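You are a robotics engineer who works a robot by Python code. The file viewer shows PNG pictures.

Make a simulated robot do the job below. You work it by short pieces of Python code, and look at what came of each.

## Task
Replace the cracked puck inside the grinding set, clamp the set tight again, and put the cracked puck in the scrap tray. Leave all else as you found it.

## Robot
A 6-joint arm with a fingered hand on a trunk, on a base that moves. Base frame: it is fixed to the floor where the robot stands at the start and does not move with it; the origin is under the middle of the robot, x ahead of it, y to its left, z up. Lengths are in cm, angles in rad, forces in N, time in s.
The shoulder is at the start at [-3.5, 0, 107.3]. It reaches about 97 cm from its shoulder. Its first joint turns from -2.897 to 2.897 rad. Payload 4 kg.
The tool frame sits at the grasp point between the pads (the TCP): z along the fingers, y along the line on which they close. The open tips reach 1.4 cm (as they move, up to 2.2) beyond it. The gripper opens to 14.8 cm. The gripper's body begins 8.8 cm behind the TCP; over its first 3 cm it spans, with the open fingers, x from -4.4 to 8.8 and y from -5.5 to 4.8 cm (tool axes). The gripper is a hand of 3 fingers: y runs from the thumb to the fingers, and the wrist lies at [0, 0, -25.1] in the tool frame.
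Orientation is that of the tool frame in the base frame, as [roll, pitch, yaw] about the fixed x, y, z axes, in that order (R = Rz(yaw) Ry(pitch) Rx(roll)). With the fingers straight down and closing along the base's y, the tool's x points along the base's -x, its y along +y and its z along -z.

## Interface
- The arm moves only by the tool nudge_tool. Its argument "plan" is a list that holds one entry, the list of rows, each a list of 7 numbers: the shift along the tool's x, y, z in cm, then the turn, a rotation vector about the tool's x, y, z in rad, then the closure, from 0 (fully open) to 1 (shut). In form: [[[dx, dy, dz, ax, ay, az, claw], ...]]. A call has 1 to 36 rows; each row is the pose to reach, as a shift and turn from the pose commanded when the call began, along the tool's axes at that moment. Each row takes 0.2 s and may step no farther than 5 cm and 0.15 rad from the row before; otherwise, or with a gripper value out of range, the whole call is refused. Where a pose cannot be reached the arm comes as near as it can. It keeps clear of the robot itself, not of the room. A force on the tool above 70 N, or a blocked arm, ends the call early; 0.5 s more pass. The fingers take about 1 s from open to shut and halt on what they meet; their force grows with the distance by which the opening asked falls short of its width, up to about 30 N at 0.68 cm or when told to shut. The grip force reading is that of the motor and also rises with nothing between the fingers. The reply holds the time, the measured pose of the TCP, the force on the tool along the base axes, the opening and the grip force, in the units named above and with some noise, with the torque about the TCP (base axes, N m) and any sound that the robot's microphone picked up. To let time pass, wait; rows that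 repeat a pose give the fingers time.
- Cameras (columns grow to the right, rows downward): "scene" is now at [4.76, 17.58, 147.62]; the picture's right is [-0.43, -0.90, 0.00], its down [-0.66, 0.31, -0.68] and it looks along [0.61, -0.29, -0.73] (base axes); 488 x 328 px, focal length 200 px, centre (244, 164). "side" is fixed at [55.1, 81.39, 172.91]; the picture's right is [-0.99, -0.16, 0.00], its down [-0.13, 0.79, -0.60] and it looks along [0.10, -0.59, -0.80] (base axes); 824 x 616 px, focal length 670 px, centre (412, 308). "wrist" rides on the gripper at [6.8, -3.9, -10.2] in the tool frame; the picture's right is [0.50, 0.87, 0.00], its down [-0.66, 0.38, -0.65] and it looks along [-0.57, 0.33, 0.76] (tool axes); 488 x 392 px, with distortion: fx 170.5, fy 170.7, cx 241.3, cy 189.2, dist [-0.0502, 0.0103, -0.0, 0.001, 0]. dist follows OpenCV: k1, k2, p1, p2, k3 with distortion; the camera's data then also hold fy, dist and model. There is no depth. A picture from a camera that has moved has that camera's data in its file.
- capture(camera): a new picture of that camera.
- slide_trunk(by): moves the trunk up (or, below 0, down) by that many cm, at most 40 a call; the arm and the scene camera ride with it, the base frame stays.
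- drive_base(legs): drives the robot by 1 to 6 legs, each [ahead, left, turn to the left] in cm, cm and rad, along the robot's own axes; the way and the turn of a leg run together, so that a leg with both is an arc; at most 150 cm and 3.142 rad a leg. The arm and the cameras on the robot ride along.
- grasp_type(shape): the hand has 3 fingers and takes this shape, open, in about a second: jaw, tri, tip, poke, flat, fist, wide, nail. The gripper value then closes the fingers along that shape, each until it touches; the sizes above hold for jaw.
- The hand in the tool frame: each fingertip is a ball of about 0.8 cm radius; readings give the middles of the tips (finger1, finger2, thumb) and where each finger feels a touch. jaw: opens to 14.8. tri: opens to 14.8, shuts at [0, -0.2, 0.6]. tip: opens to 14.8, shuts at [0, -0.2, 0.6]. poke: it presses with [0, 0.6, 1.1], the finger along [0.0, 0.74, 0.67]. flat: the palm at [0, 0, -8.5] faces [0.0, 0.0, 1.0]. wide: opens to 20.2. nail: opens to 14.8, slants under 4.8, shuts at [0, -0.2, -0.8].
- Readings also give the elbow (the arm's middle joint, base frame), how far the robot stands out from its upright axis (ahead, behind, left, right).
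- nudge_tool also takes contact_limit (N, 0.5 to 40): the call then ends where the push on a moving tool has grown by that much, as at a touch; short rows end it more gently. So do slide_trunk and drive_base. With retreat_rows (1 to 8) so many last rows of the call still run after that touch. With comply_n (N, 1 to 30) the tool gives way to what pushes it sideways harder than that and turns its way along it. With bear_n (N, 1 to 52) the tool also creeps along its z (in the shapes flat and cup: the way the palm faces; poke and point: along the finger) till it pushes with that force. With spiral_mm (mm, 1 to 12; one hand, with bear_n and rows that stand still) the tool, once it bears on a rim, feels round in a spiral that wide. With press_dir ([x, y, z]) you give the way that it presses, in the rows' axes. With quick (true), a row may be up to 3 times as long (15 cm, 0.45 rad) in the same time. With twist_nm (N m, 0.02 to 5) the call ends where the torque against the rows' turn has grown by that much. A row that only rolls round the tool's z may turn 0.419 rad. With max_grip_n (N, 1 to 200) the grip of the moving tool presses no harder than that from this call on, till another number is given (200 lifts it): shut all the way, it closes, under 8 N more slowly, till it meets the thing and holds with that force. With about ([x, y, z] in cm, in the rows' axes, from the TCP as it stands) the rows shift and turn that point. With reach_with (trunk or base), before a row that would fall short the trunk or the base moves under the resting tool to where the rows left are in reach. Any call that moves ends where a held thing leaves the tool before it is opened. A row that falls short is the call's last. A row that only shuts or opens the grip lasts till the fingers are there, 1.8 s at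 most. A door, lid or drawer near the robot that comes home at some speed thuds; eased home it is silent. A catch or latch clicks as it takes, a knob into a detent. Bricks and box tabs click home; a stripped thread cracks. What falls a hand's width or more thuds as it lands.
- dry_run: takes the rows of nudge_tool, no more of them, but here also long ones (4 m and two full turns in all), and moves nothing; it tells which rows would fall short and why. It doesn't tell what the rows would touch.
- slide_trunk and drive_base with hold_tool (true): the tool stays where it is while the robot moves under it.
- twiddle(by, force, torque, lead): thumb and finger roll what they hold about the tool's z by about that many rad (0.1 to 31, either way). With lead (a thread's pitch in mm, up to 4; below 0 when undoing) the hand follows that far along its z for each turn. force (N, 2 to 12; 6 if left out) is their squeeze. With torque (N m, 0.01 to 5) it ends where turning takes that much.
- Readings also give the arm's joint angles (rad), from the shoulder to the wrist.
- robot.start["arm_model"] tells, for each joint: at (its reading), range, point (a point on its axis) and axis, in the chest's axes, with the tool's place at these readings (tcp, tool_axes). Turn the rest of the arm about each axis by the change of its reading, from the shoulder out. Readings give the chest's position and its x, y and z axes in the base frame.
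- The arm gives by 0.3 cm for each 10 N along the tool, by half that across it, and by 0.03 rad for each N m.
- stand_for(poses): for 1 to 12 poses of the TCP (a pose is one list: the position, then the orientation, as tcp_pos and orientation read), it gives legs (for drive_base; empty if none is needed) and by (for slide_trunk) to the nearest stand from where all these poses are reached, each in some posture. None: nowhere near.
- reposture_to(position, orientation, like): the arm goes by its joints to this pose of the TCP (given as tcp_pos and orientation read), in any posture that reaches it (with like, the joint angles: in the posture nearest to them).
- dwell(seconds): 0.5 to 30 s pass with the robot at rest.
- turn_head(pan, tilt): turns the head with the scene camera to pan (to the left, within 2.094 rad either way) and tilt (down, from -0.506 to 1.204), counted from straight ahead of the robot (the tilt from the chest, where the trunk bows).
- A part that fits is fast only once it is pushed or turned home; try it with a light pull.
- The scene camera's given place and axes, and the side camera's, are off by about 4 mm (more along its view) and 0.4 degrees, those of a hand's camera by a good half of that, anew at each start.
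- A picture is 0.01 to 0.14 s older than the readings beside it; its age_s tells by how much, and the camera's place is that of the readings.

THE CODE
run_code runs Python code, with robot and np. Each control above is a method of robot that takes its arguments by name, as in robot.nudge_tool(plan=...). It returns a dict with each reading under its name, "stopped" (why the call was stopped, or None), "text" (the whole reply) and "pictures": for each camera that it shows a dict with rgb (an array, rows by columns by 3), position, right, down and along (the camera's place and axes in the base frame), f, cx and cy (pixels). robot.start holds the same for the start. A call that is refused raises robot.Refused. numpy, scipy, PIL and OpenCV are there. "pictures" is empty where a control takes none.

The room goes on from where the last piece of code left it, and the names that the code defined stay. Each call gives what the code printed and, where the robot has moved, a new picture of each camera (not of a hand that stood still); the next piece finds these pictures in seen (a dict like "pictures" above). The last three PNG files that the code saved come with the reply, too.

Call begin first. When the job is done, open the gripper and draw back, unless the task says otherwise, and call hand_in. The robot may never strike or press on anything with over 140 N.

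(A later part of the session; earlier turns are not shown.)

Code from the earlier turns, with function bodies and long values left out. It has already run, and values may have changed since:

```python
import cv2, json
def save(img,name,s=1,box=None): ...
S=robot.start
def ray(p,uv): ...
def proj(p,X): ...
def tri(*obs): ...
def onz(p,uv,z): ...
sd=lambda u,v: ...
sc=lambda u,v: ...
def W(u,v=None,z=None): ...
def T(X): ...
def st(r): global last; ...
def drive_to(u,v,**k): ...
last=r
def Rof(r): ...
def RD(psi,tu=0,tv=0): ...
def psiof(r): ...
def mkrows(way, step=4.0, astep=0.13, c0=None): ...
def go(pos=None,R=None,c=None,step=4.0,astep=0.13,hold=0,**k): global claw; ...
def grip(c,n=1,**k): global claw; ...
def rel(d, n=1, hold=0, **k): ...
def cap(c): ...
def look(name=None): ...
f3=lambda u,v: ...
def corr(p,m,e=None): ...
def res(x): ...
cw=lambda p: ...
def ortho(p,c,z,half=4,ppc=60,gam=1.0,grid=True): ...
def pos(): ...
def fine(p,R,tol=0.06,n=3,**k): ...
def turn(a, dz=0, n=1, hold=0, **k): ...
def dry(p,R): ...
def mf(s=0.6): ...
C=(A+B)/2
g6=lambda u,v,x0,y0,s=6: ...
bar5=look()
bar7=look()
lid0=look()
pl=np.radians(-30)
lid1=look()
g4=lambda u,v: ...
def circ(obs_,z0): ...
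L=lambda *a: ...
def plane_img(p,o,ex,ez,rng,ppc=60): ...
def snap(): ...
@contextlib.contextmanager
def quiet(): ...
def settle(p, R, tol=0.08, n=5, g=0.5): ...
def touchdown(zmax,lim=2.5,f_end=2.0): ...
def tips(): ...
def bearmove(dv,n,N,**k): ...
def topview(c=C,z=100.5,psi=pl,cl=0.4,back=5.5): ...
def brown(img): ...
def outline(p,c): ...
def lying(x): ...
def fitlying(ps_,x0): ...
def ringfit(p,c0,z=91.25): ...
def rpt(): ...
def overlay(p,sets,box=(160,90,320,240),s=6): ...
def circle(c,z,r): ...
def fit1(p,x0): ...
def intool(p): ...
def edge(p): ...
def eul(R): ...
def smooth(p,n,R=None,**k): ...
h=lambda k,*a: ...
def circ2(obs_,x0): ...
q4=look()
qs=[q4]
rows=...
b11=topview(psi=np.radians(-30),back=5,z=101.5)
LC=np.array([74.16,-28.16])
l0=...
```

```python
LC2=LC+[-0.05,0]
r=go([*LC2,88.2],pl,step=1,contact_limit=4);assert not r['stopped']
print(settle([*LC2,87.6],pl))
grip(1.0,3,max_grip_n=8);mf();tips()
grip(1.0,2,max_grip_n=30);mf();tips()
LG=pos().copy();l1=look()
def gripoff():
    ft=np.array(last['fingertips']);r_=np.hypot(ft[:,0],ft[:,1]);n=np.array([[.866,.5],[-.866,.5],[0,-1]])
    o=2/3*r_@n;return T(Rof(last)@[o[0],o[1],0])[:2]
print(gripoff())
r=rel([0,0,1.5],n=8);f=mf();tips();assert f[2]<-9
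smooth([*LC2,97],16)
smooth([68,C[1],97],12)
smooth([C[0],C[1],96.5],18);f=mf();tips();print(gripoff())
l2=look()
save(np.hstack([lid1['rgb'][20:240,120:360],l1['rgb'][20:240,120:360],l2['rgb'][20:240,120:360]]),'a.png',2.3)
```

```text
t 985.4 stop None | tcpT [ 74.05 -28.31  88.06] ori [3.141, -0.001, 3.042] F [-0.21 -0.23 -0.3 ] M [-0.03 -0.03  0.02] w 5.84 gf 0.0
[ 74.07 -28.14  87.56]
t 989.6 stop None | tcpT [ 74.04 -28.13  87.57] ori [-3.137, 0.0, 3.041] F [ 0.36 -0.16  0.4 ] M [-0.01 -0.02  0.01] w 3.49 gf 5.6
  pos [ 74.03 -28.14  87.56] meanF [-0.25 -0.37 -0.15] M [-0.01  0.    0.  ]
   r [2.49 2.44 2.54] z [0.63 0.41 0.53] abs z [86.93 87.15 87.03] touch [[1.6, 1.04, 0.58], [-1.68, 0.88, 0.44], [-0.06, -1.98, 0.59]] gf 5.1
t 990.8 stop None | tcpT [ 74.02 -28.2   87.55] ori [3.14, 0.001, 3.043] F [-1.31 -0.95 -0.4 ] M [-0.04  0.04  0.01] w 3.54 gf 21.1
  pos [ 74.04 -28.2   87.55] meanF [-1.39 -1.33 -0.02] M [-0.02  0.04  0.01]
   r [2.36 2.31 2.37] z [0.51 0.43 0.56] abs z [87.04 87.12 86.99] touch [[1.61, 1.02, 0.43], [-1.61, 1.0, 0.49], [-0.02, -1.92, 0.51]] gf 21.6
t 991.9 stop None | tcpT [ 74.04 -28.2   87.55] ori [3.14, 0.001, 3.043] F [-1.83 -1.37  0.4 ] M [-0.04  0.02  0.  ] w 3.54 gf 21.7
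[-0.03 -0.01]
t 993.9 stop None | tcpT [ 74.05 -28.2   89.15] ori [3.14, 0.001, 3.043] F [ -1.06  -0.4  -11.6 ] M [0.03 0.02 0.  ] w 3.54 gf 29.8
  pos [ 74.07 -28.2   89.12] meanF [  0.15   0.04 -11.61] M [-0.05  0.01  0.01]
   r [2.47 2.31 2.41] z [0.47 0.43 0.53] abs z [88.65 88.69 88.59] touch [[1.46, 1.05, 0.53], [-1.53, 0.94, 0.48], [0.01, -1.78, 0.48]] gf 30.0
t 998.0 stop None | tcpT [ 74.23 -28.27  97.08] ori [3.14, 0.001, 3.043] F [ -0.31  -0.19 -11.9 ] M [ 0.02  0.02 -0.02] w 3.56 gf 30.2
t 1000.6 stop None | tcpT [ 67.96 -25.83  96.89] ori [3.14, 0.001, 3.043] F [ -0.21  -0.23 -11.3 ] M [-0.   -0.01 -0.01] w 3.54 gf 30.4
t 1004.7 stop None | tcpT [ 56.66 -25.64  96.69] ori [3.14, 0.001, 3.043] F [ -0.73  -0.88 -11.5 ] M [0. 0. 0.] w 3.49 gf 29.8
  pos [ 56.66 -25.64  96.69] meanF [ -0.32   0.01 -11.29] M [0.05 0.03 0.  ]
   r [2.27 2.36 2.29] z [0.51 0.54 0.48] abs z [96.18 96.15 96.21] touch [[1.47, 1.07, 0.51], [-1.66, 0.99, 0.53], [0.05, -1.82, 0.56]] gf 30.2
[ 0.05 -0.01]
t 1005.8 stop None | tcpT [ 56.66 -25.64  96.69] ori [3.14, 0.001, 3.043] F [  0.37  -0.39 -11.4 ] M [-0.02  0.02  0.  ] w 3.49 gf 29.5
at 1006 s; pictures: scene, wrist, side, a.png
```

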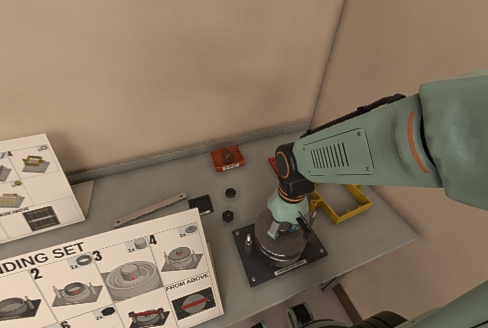

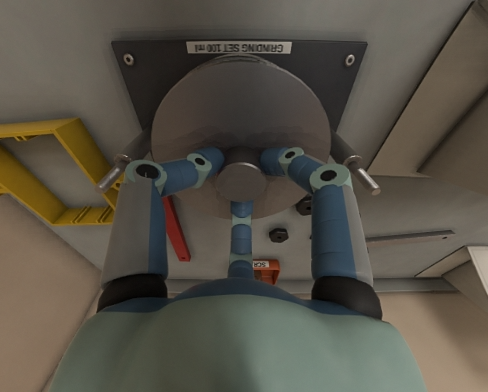

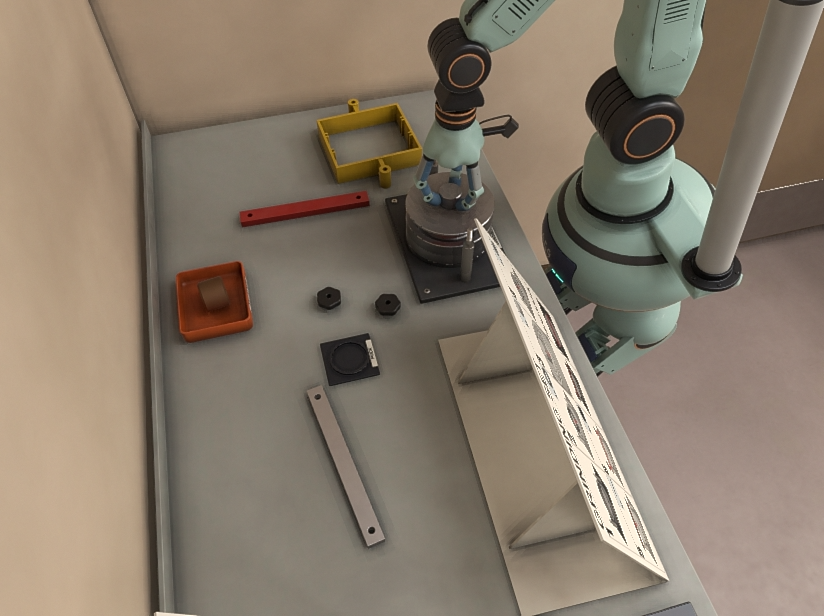

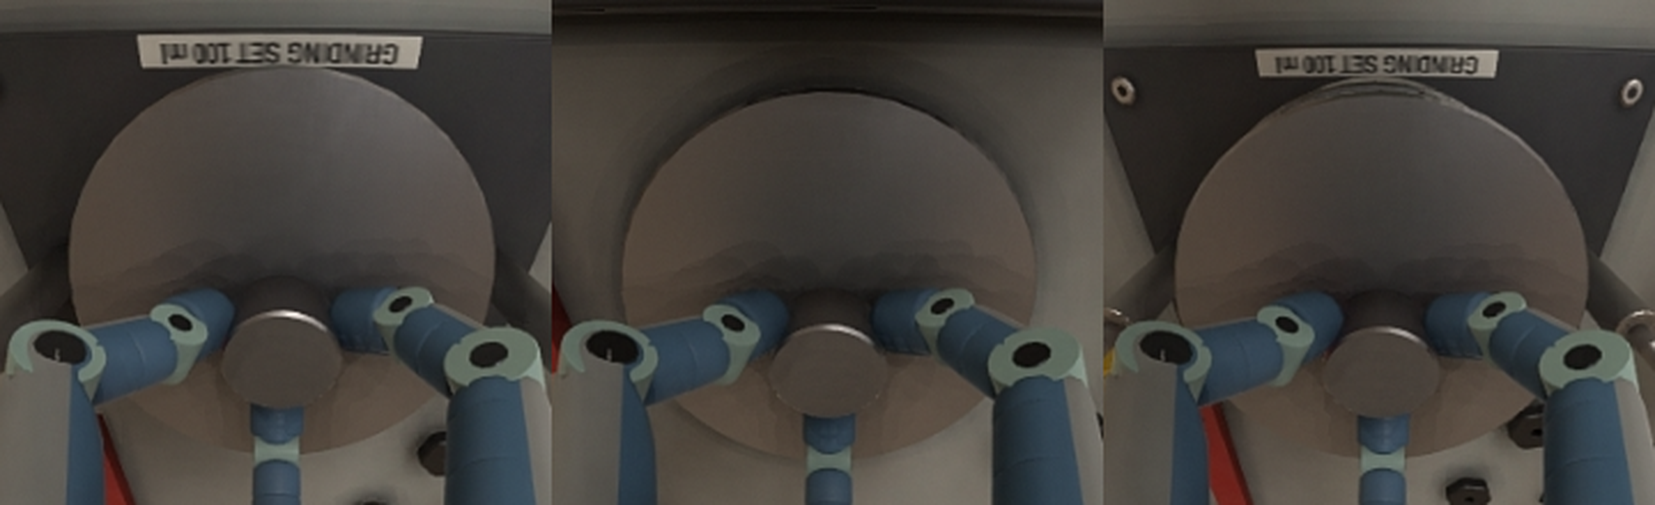

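```python
tg=np.array([56.6,-25.82])
r=go([*tg,94.8],pl,step=0.5,contact_limit=6);assert not r['stopped']
print(settle([*tg,94.7],pl,tol=0.07,n=6))
r=rel([0,0,-1.5],n=15,contact_limit=6);f=mf()
for i in range(10):
    if f[2]>1.5:break
    with quiet(): r=rel([0,0,-0.1])
    f=mf()
tips()
l3=look()
save(np.hstack([lid1['rgb'][20:240,120:360],l3['rgb'][20:240,120:360]]),'a.png',3)
save(cap('side')['rgb'],'b.png',8,(380,140,510,280))
```

```text
t 1007.1 stop None | tcpT [ 56.8  -25.77  94.64] ori [3.14, 0.001, 3.043] F [  1.02  -0.9  -10.6 ] M [-0.    0.01  0.02] w 3.49 gf 29.9
[ 56.56 -25.83  94.71]
t 1014.3 stop stopped in row 11: the force on the tool changed by as much as was asked; the commanded pose now lies on the row's line, as far along as the tool got | tcpT [ 56.31 -25.85  93.84] ori [3.14, -0.001, 3.041] F [  0.36  -0.16 -11.8 ] M [-0.02 -0.07  0.  ] w 3.48 gf 30.1
  pos [ 56.32 -25.86  93.85] meanF [ -0.06   0.07 -10.46] M [ 0.02 -0.05 -0.02]
  pos [ 56.48 -25.84  93.99] meanF [-0.48 -0.68 -7.93] M [ 0.04 -0.04  0.01]
  pos [ 56.48 -25.84  93.98] meanF [-0.3   0.23 -7.13] M [-0.04 -0.07 -0.01]
  pos [ 56.48 -25.87  93.95] meanF [-0.07  2.68 -0.91] M [ 0.04 -0.1  -0.03]
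  pos [ 56.48 -25.87  93.95] meanF [ 0.12  2.45 -0.76] M [ 0.05 -0.13 -0.06]
  pos [ 56.41 -25.78  93.72] meanF [-0.04  2.42  2.62] M [ 0.05 -0.12 -0.02]
   r [2.27 2.36 2.29] z [0.51 0.54 0.48] abs z [93.21 93.18 93.24] touch [[1.48, 1.05, 0.49], [-1.68, 1.0, 0.52], [0.12, -1.98, 0.49]] gf 30.0
t 1021.9 stop None | tcpT [ 56.4  -25.8   93.72] ori [-3.138, -0.001, 3.041] F [0.46 2.97 3.2 ] M [ 0.04 -0.13 -0.02] w 3.52 gf 29.6
at 1022 s; pictures: scene, wrist, side, a.png, b.png
```

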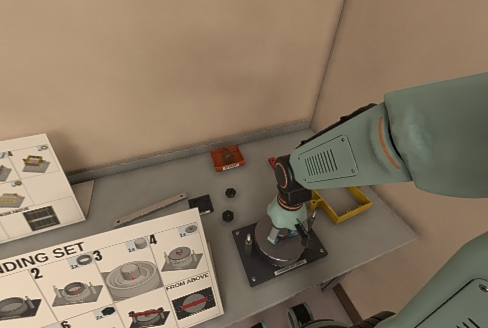

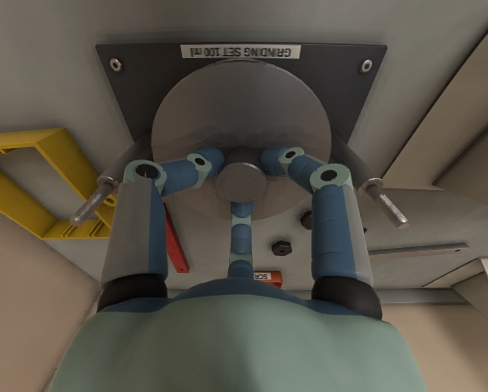

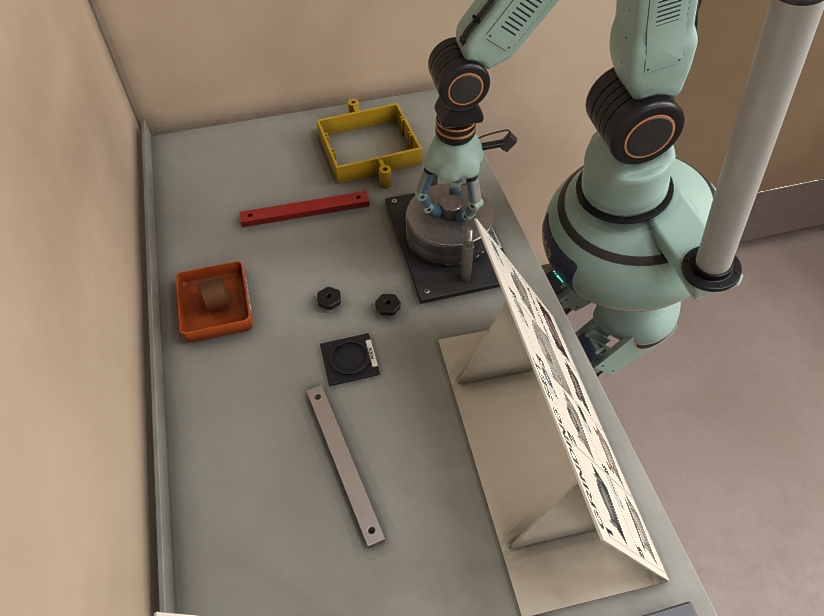

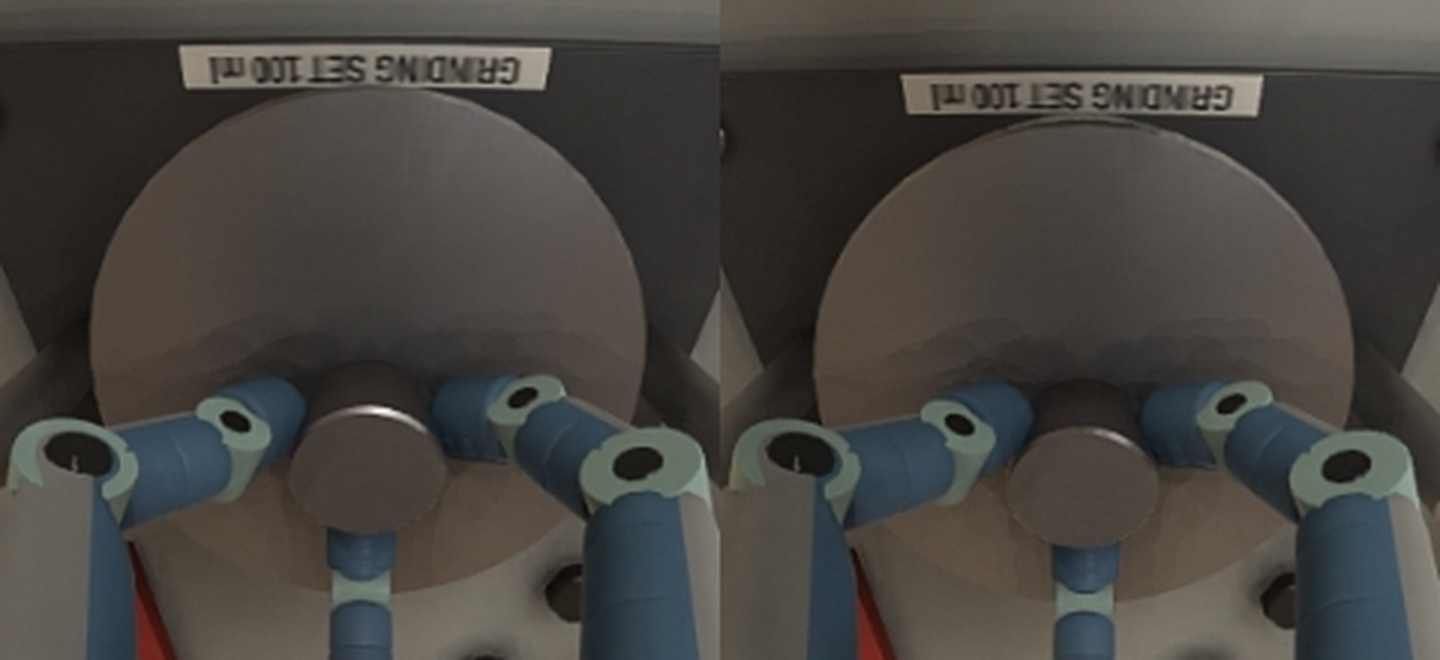

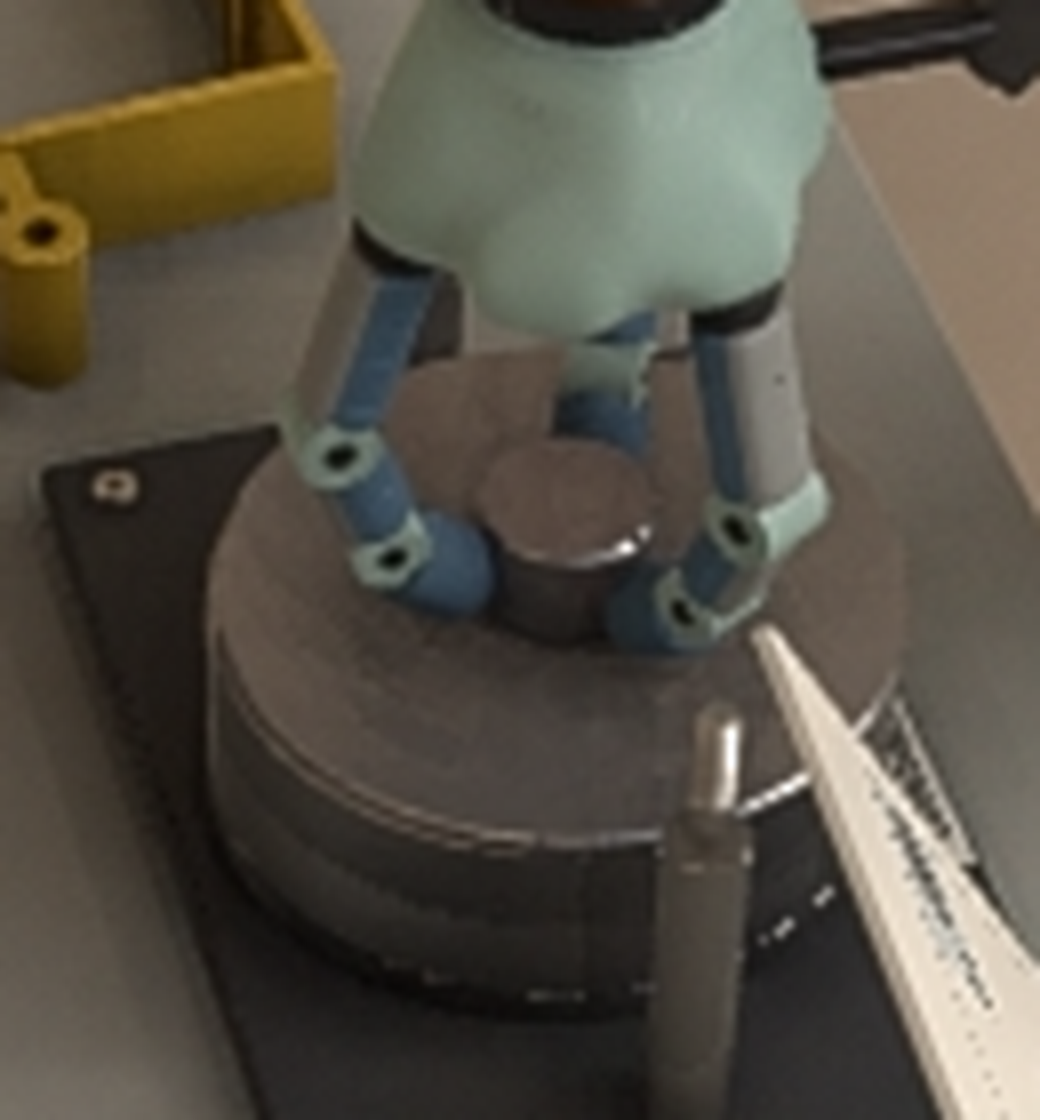

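```python
grip(1.0,2,max_grip_n=6);grip(0.62,2)
with quiet():
    rel([0,0,3],n=3);go([C[0],C[1],101],pl,0.5);settle([56.64,-25.83,100.91],pl);l4=look()
    go([70,-32,103],np.radians(-10))
def avg(cam,n=4): return np.mean([cap(cam)['rgb'].astype('f4') for i in range(n)],0).astype('u1')
sdl=avg('side')
box=(400,175,500,275)
cr=lambda im:cv2.resize(im[box[1]:box[3],box[0]:box[2]],None,fx=8,fy=8,interpolation=cv2.INTER_CUBIC)
save(np.hstack([cr(S['pictures']['side']['rgb']),cr(sdl)]),'a.png')
save(np.hstack([ortho(cw(lid0),C,91.9,9,44,.8),ortho(cw(l4),C,91.9,9,44,.8)]),'b.png')
```

```text
t 1022.8 stop None | tcpT [ 56.36 -25.8   93.76] ori [-3.139, 0.001, 3.043] F [-0.33  2.67  3.4 ] M [-0.02 -0.06  0.03] w 3.44 gf 7.2
t 1025.0 stop None | tcpT [ 56.35 -25.85  93.95] ori [-3.139, -0.001, 3.044] F [-0.43 -0.46  0.5 ] M [-0.01  0.04  0.04] w 5.59 gf 0.1
at 1030 s; pictures: scene, wrist, side, a.png, b.png
```

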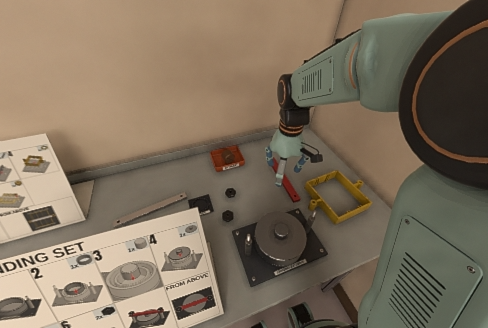

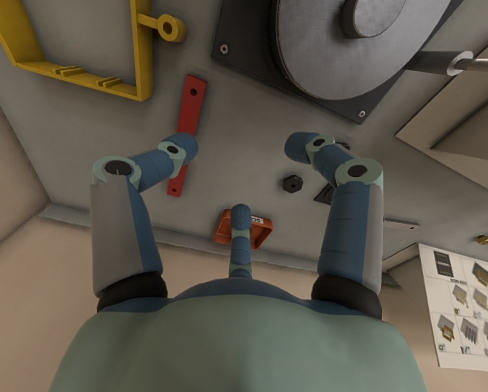

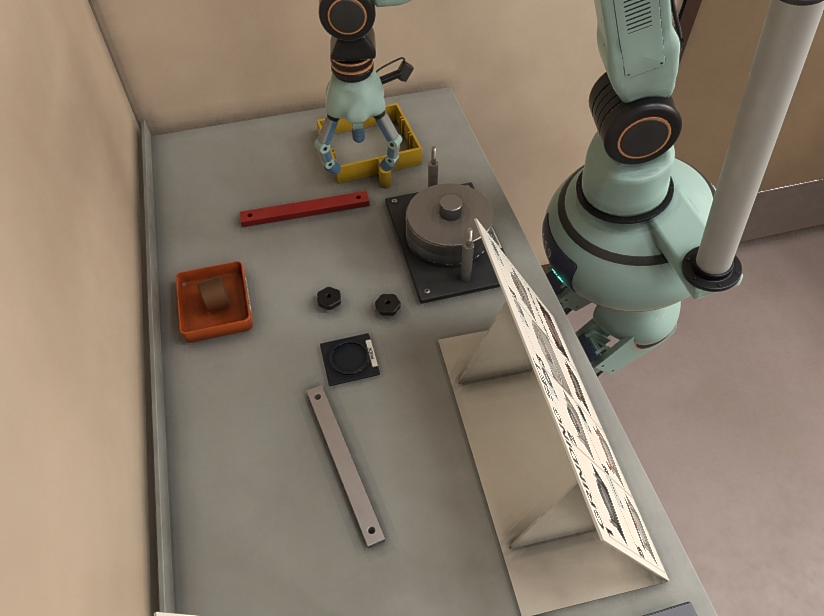

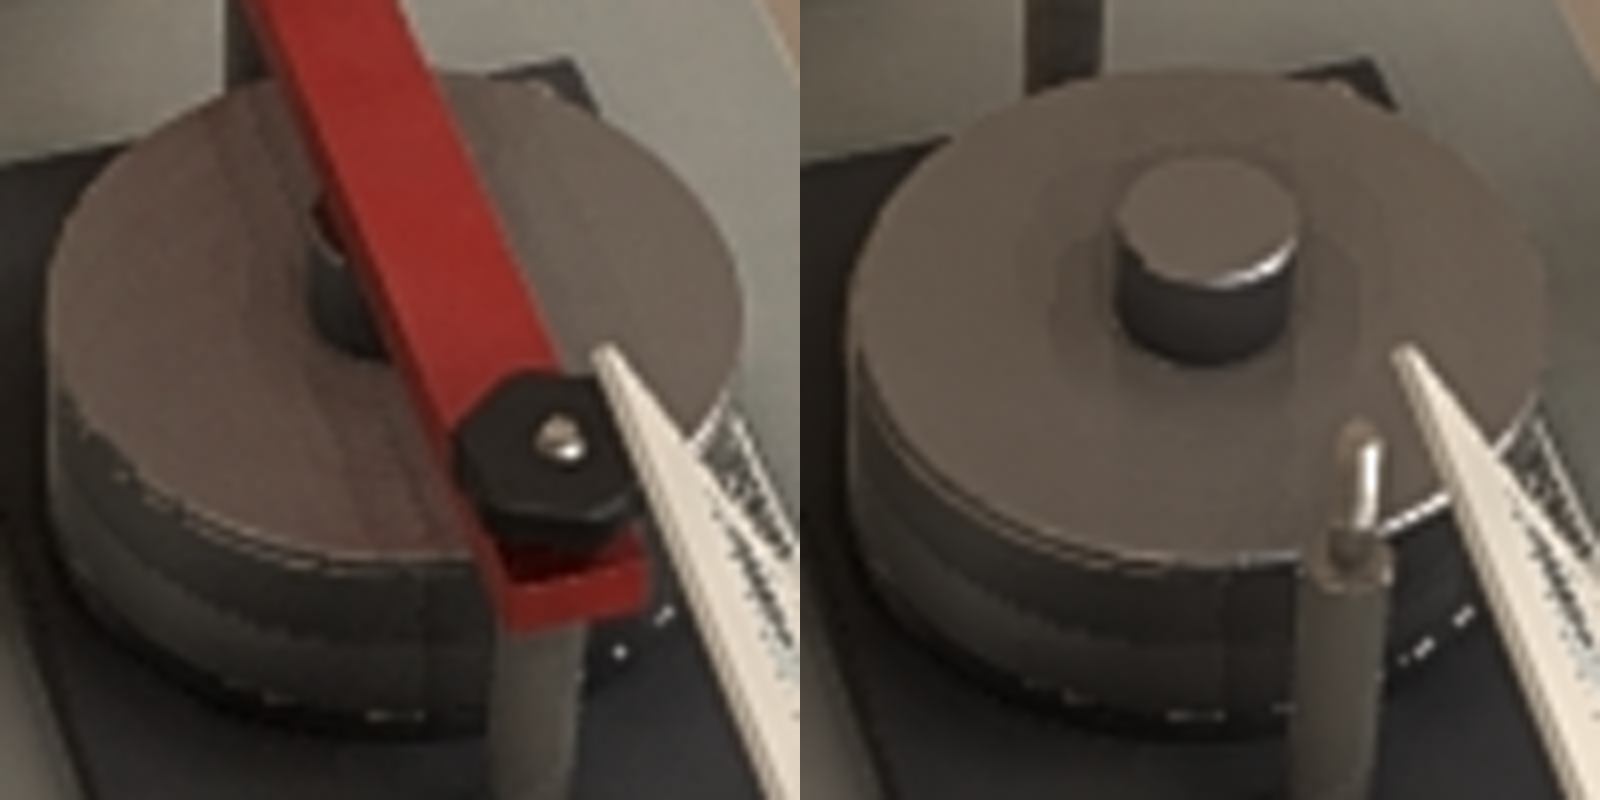

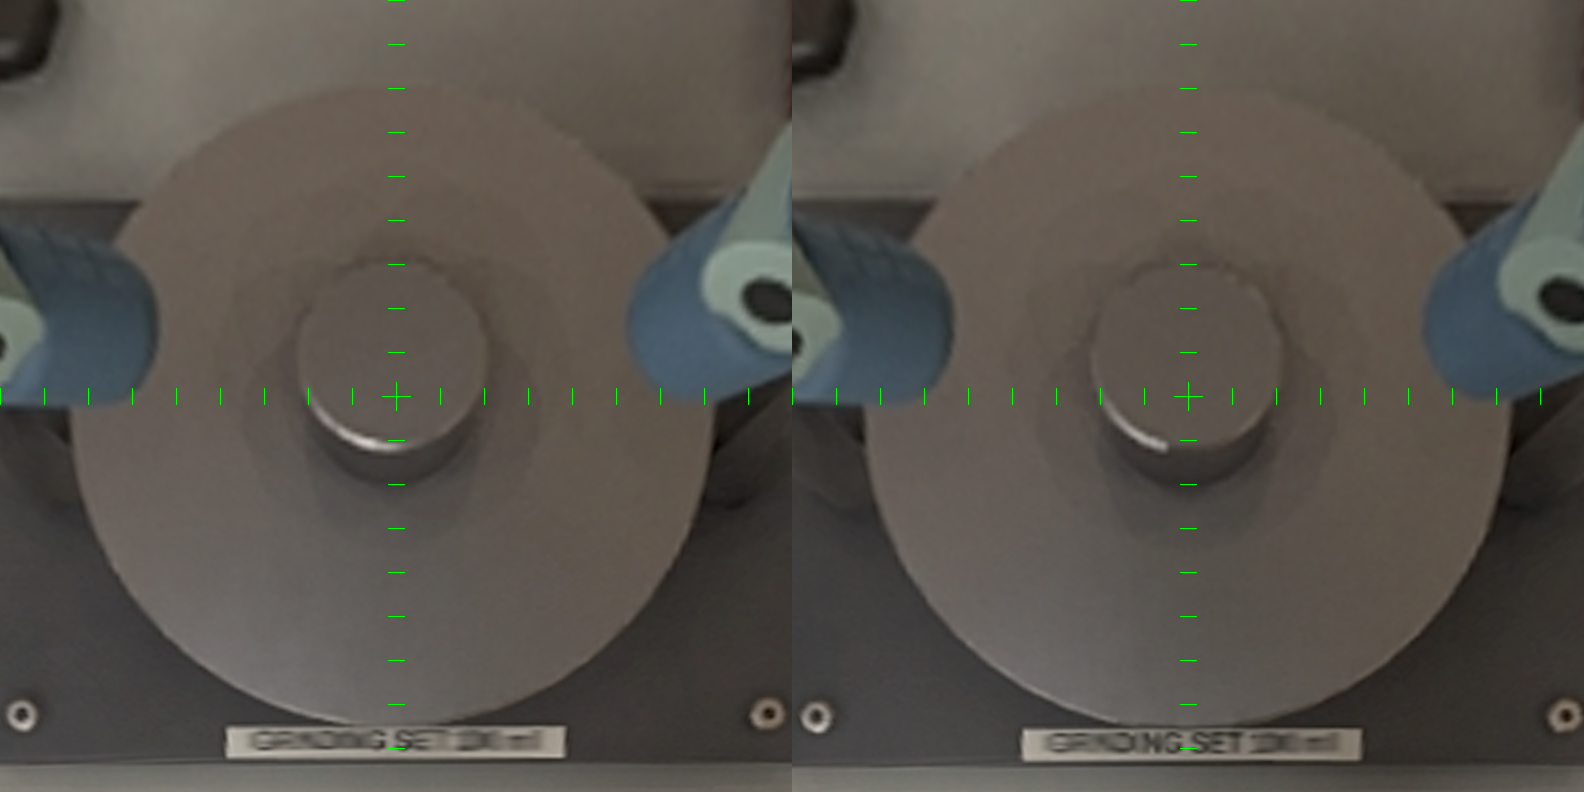

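```python
with quiet():
    robot.grasp_type(shape='jaw');claw=0;grip(0.5,2)
    go([79.6,-39,99],0.0);go([79.6,-39,92],0.0,step=2,hold=2);r0=look()
    go([79.6,-39,92],np.radians(-180),hold=2);r1=look()
    go([79.6,-39,92],0.0,hold=2)
im=np.hstack([ortho(cw(x),[79.6,-39.9],86.45,14,36,.8)[:,300:708] for x in (r0,r1,bar7)]);save(im,'a.png')
```

```text
at 1048 s; pictures: scene, wrist, side, a.png
```

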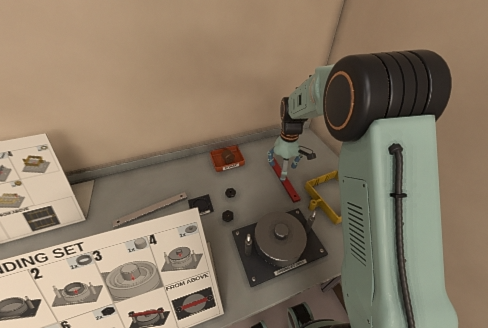

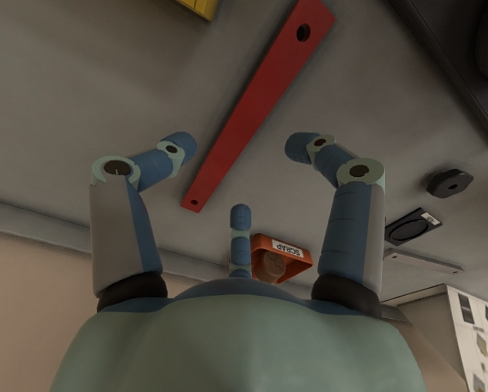

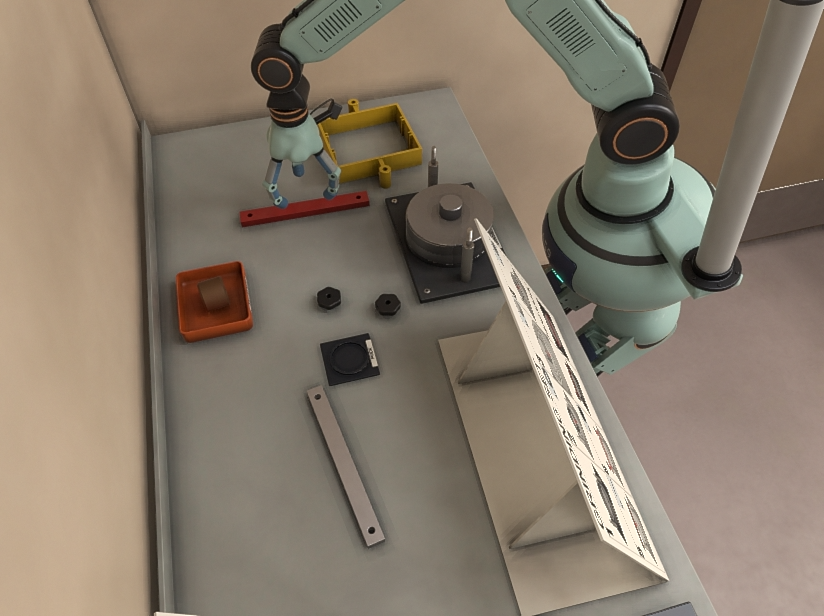

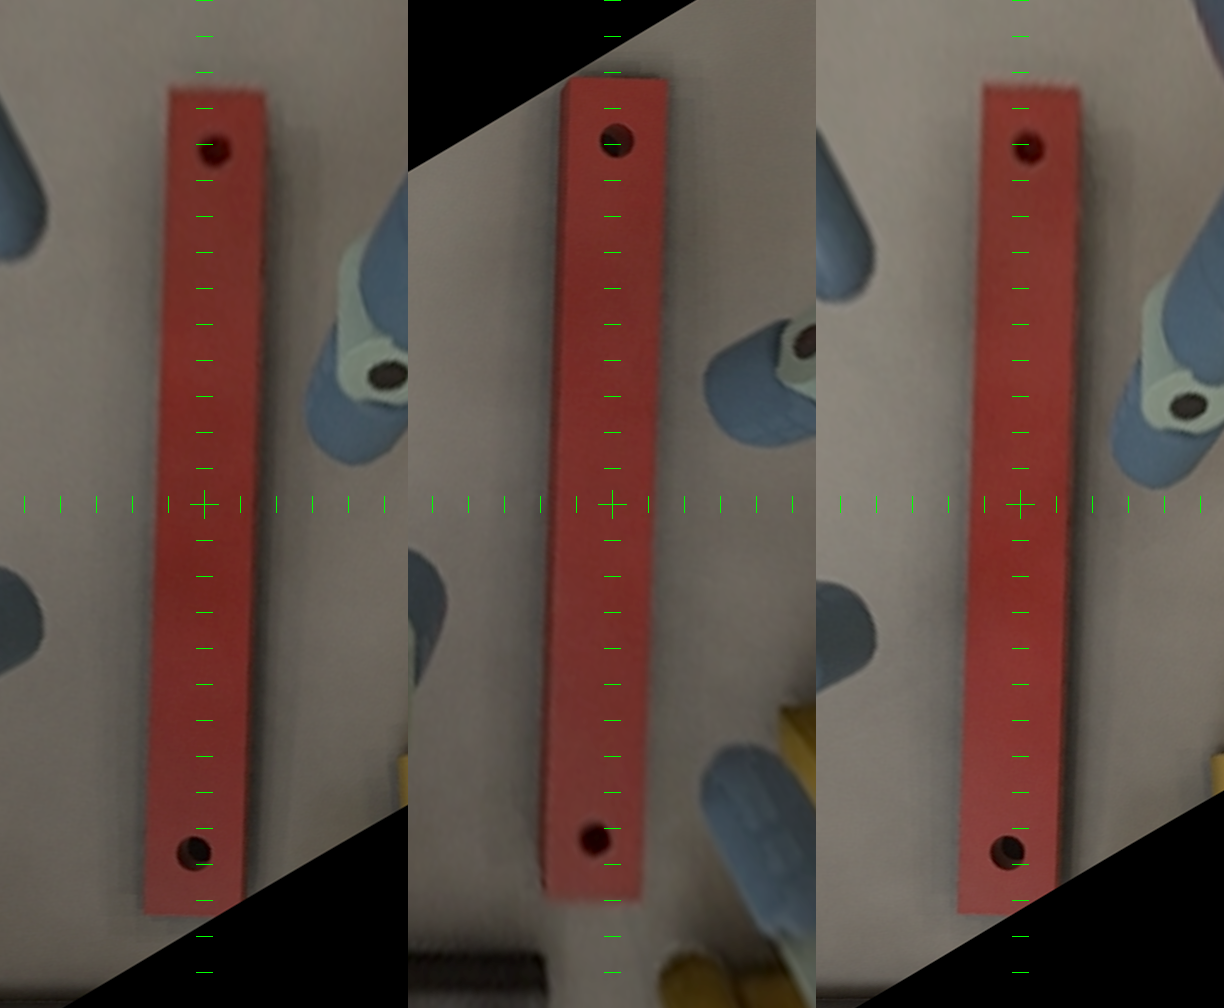

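```python
BC=np.array([79.83,-39.81]);pb0=np.radians(-1.75)
tg=BC+0.8*np.array([-np.sin(pb0),np.cos(pb0)])
with quiet():
    grip(0.53,2);go([*tg,88],pb0,step=1.5,contact_limit=4);settle([*tg,87.2],pb0)
touchdown(1.3,lim=3,f_end=2.5);tips()
s0=look()
grip(1.0,3,max_grip_n=8);mf();tips();print(last['fingertips'])
grip(1.0,3,max_grip_n=20);mf();tips();print(last['fingertips'])
s1=look()
r=rel([0,0,1.0],n=6);f=mf();tips();print(last['fingertips'])
s2=look()
save(np.hstack([x['rgb'][0:270,150:390] for x in (s1,s2,bar5)]),'a.png',2.3)
```

```text
touch at [ 79.83 -39.    86.41] F [0.18 0.81 3.24] tips [[3.57, 2.08, 0.59], [-3.72, 2.08, 0.59], [-0.09, -4.19, 0.56]] touch [[3.68, 1.99, 1.46], [-3.68, 2.16, 1.55], None] ball bottom 85.03
   r [4.13 4.26 4.19] z [0.59 0.59 0.56] abs z [85.82 85.82 85.85] touch [[3.68, 1.99, 1.46], [-3.68, 2.16, 1.55], None] gf 0.0
t 1058.5 stop None | tcpT [ 79.85 -39.01  86.39] ori [3.14, 0.003, -2.752] F [0.23 0.99 3.2 ] M [0.09 0.   0.02] w 6.82 gf 0.1
t 1060.8 stop None | tcpT [ 79.96 -38.92  86.57] ori [3.141, 0.008, -2.748] F [1.58 1.81 3.2 ] M [ 0.07 -0.07  0.02] w 4.38 gf 3.9
  pos [ 79.85 -39.17  86.42] meanF [0.75 0.01 1.59] M [-0.07  0.01  0.04]
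   r [2.38 1.65 2.88] z [0.28 0.38 0.52] abs z [86.14 86.04 85.9 ] touch [[2.04, 0.44, 0.26], [-1.19, 0.55, 0.44], [-0.02, -2.43, 0.73]] gf 7.5
[[2.04, 1.22, 0.28], [-1.22, 1.11, 0.38], [0.06, -2.88, 0.52]]
t 1062.3 stop None | tcpT [ 79.85 -39.15  86.45] ori [-3.139, 0.005, -2.751] F [0.08 0.18 2.3 ] M [-0.07  0.02 -0.05] w 3.3 gf 20.2
  pos [ 79.84 -39.14  86.45] meanF [-0.31 -0.72  1.41] M [-0.07  0.01 -0.04]
   r [1.42 1.02 2.74] z [0.02 0.2  0.59] abs z [86.43 86.25 85.86] touch [[0.85, 0.63, 0.21], [-0.09, 0.64, 0.28], [0.01, -2.3, 0.56]] gf 20.4
[[1.02, 0.99, 0.02], [-0.11, 1.01, 0.2], [0.02, -2.74, 0.59]]
t 1063.4 stop None | tcpT [ 79.84 -39.13  86.45] ori [-3.139, 0.005, -2.751] F [-0.69  0.42  0.8 ] M [-0.06 -0.01 -0.03] w 3.28 gf 19.8
t 1064.8 stop None | tcpT [ 80.   -39.12  87.46] ori [3.14, 0.005, -2.749] F [-0.18  1.07 -2.4 ] M [ 0.07 -0.01  0.  ] w 3.24 gf 20.7
  pos [ 80.   -39.11  87.43] meanF [ 0.06  0.05 -2.39] M [ 0.05  0.02 -0.02]
   r [1.42 1.02 2.74] z [0.02 0.2  0.59] abs z [87.41 87.23 86.84] touch [[0.84, 0.53, 0.24], [-0.05, 0.55, 0.41], [-0.04, -2.37, 0.48]] gf 20.1
[[1.02, 0.99, 0.02], [-0.11, 1.01, 0.2], [0.02, -2.74, 0.59]]
t 1065.9 stop None | tcpT [ 80.   -39.12  87.43] ori [3.14, 0.005, -2.749] F [-0.36 -0.06 -2.4 ] M [0.03 0.02 0.  ] w 3.21 gf 19.7
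at 1066 s; pictures: scene, wrist, side, a.png
```

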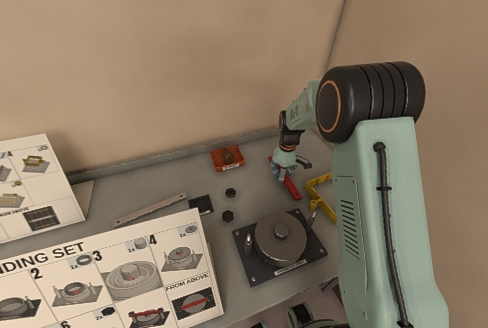

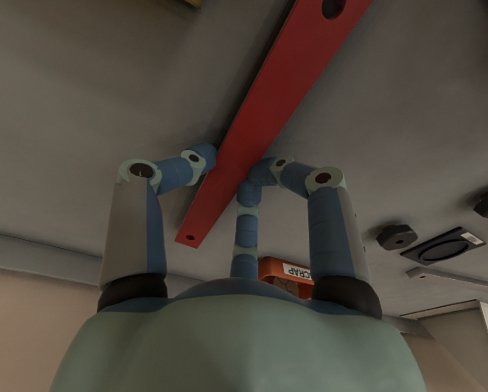

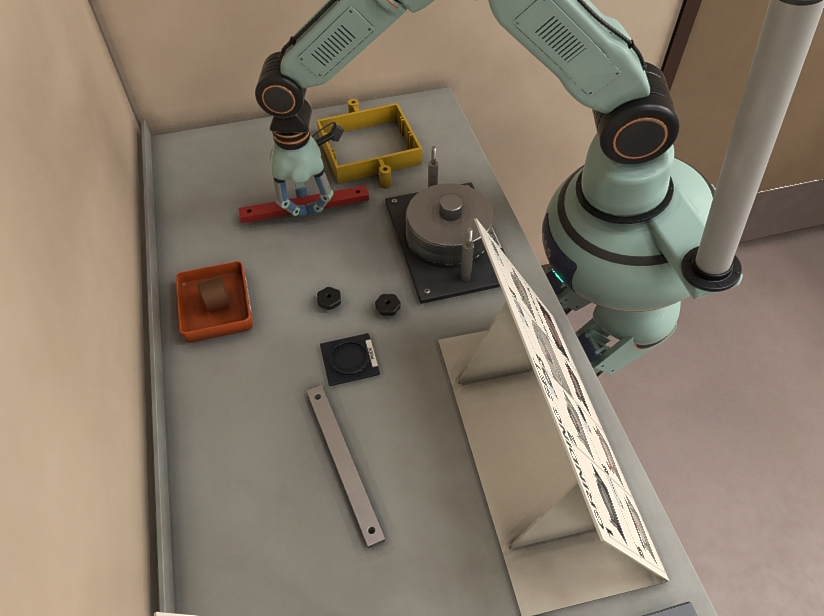

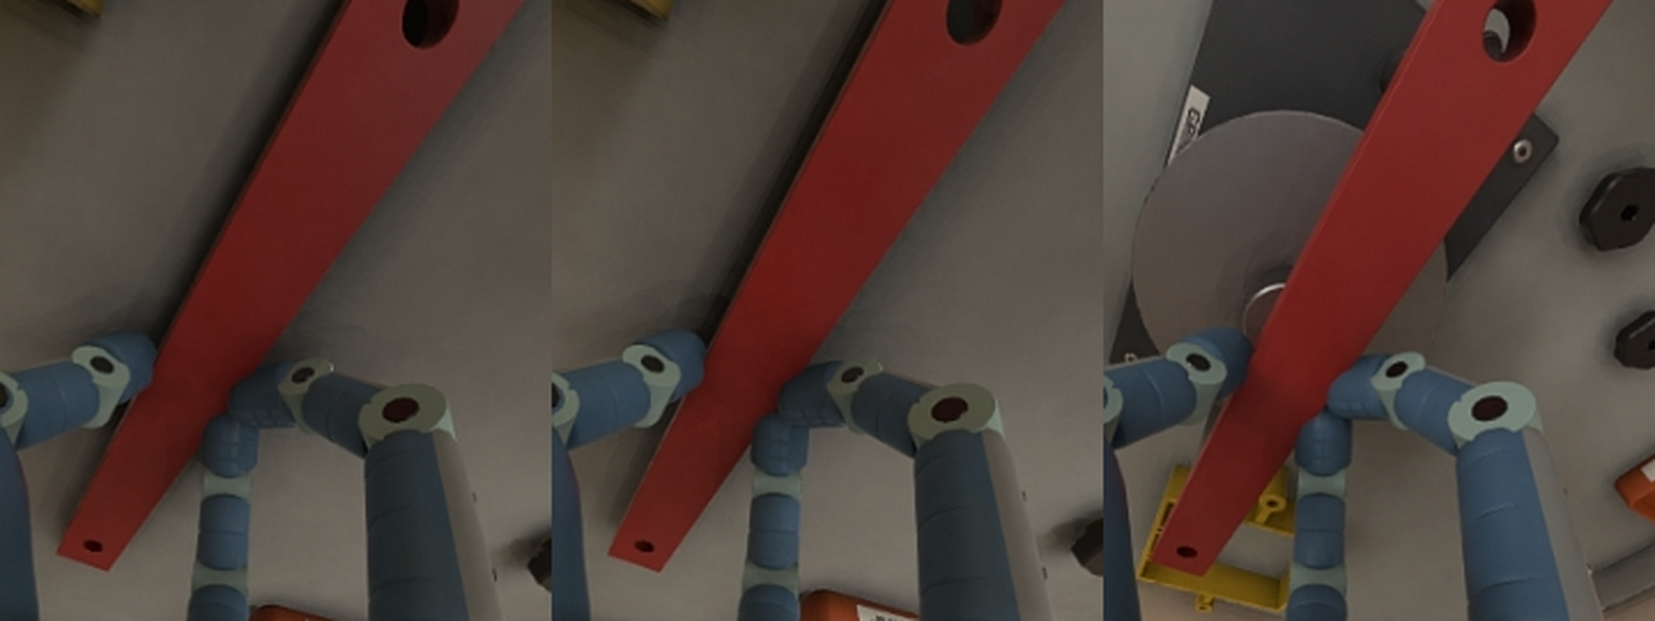

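```python
sd0=S['pictures']['side']
sdi=avg('side',3)
save(sdl,'a.png',8,(380,135,510,310))
save(s2['rgb'],'b.png',8,(270,0,400,110))
save(s2['rgb'],'c.png',10,(160,130,290,260))
```

```text
at 1066 s; pictures: a.png, b.png, c.png
```

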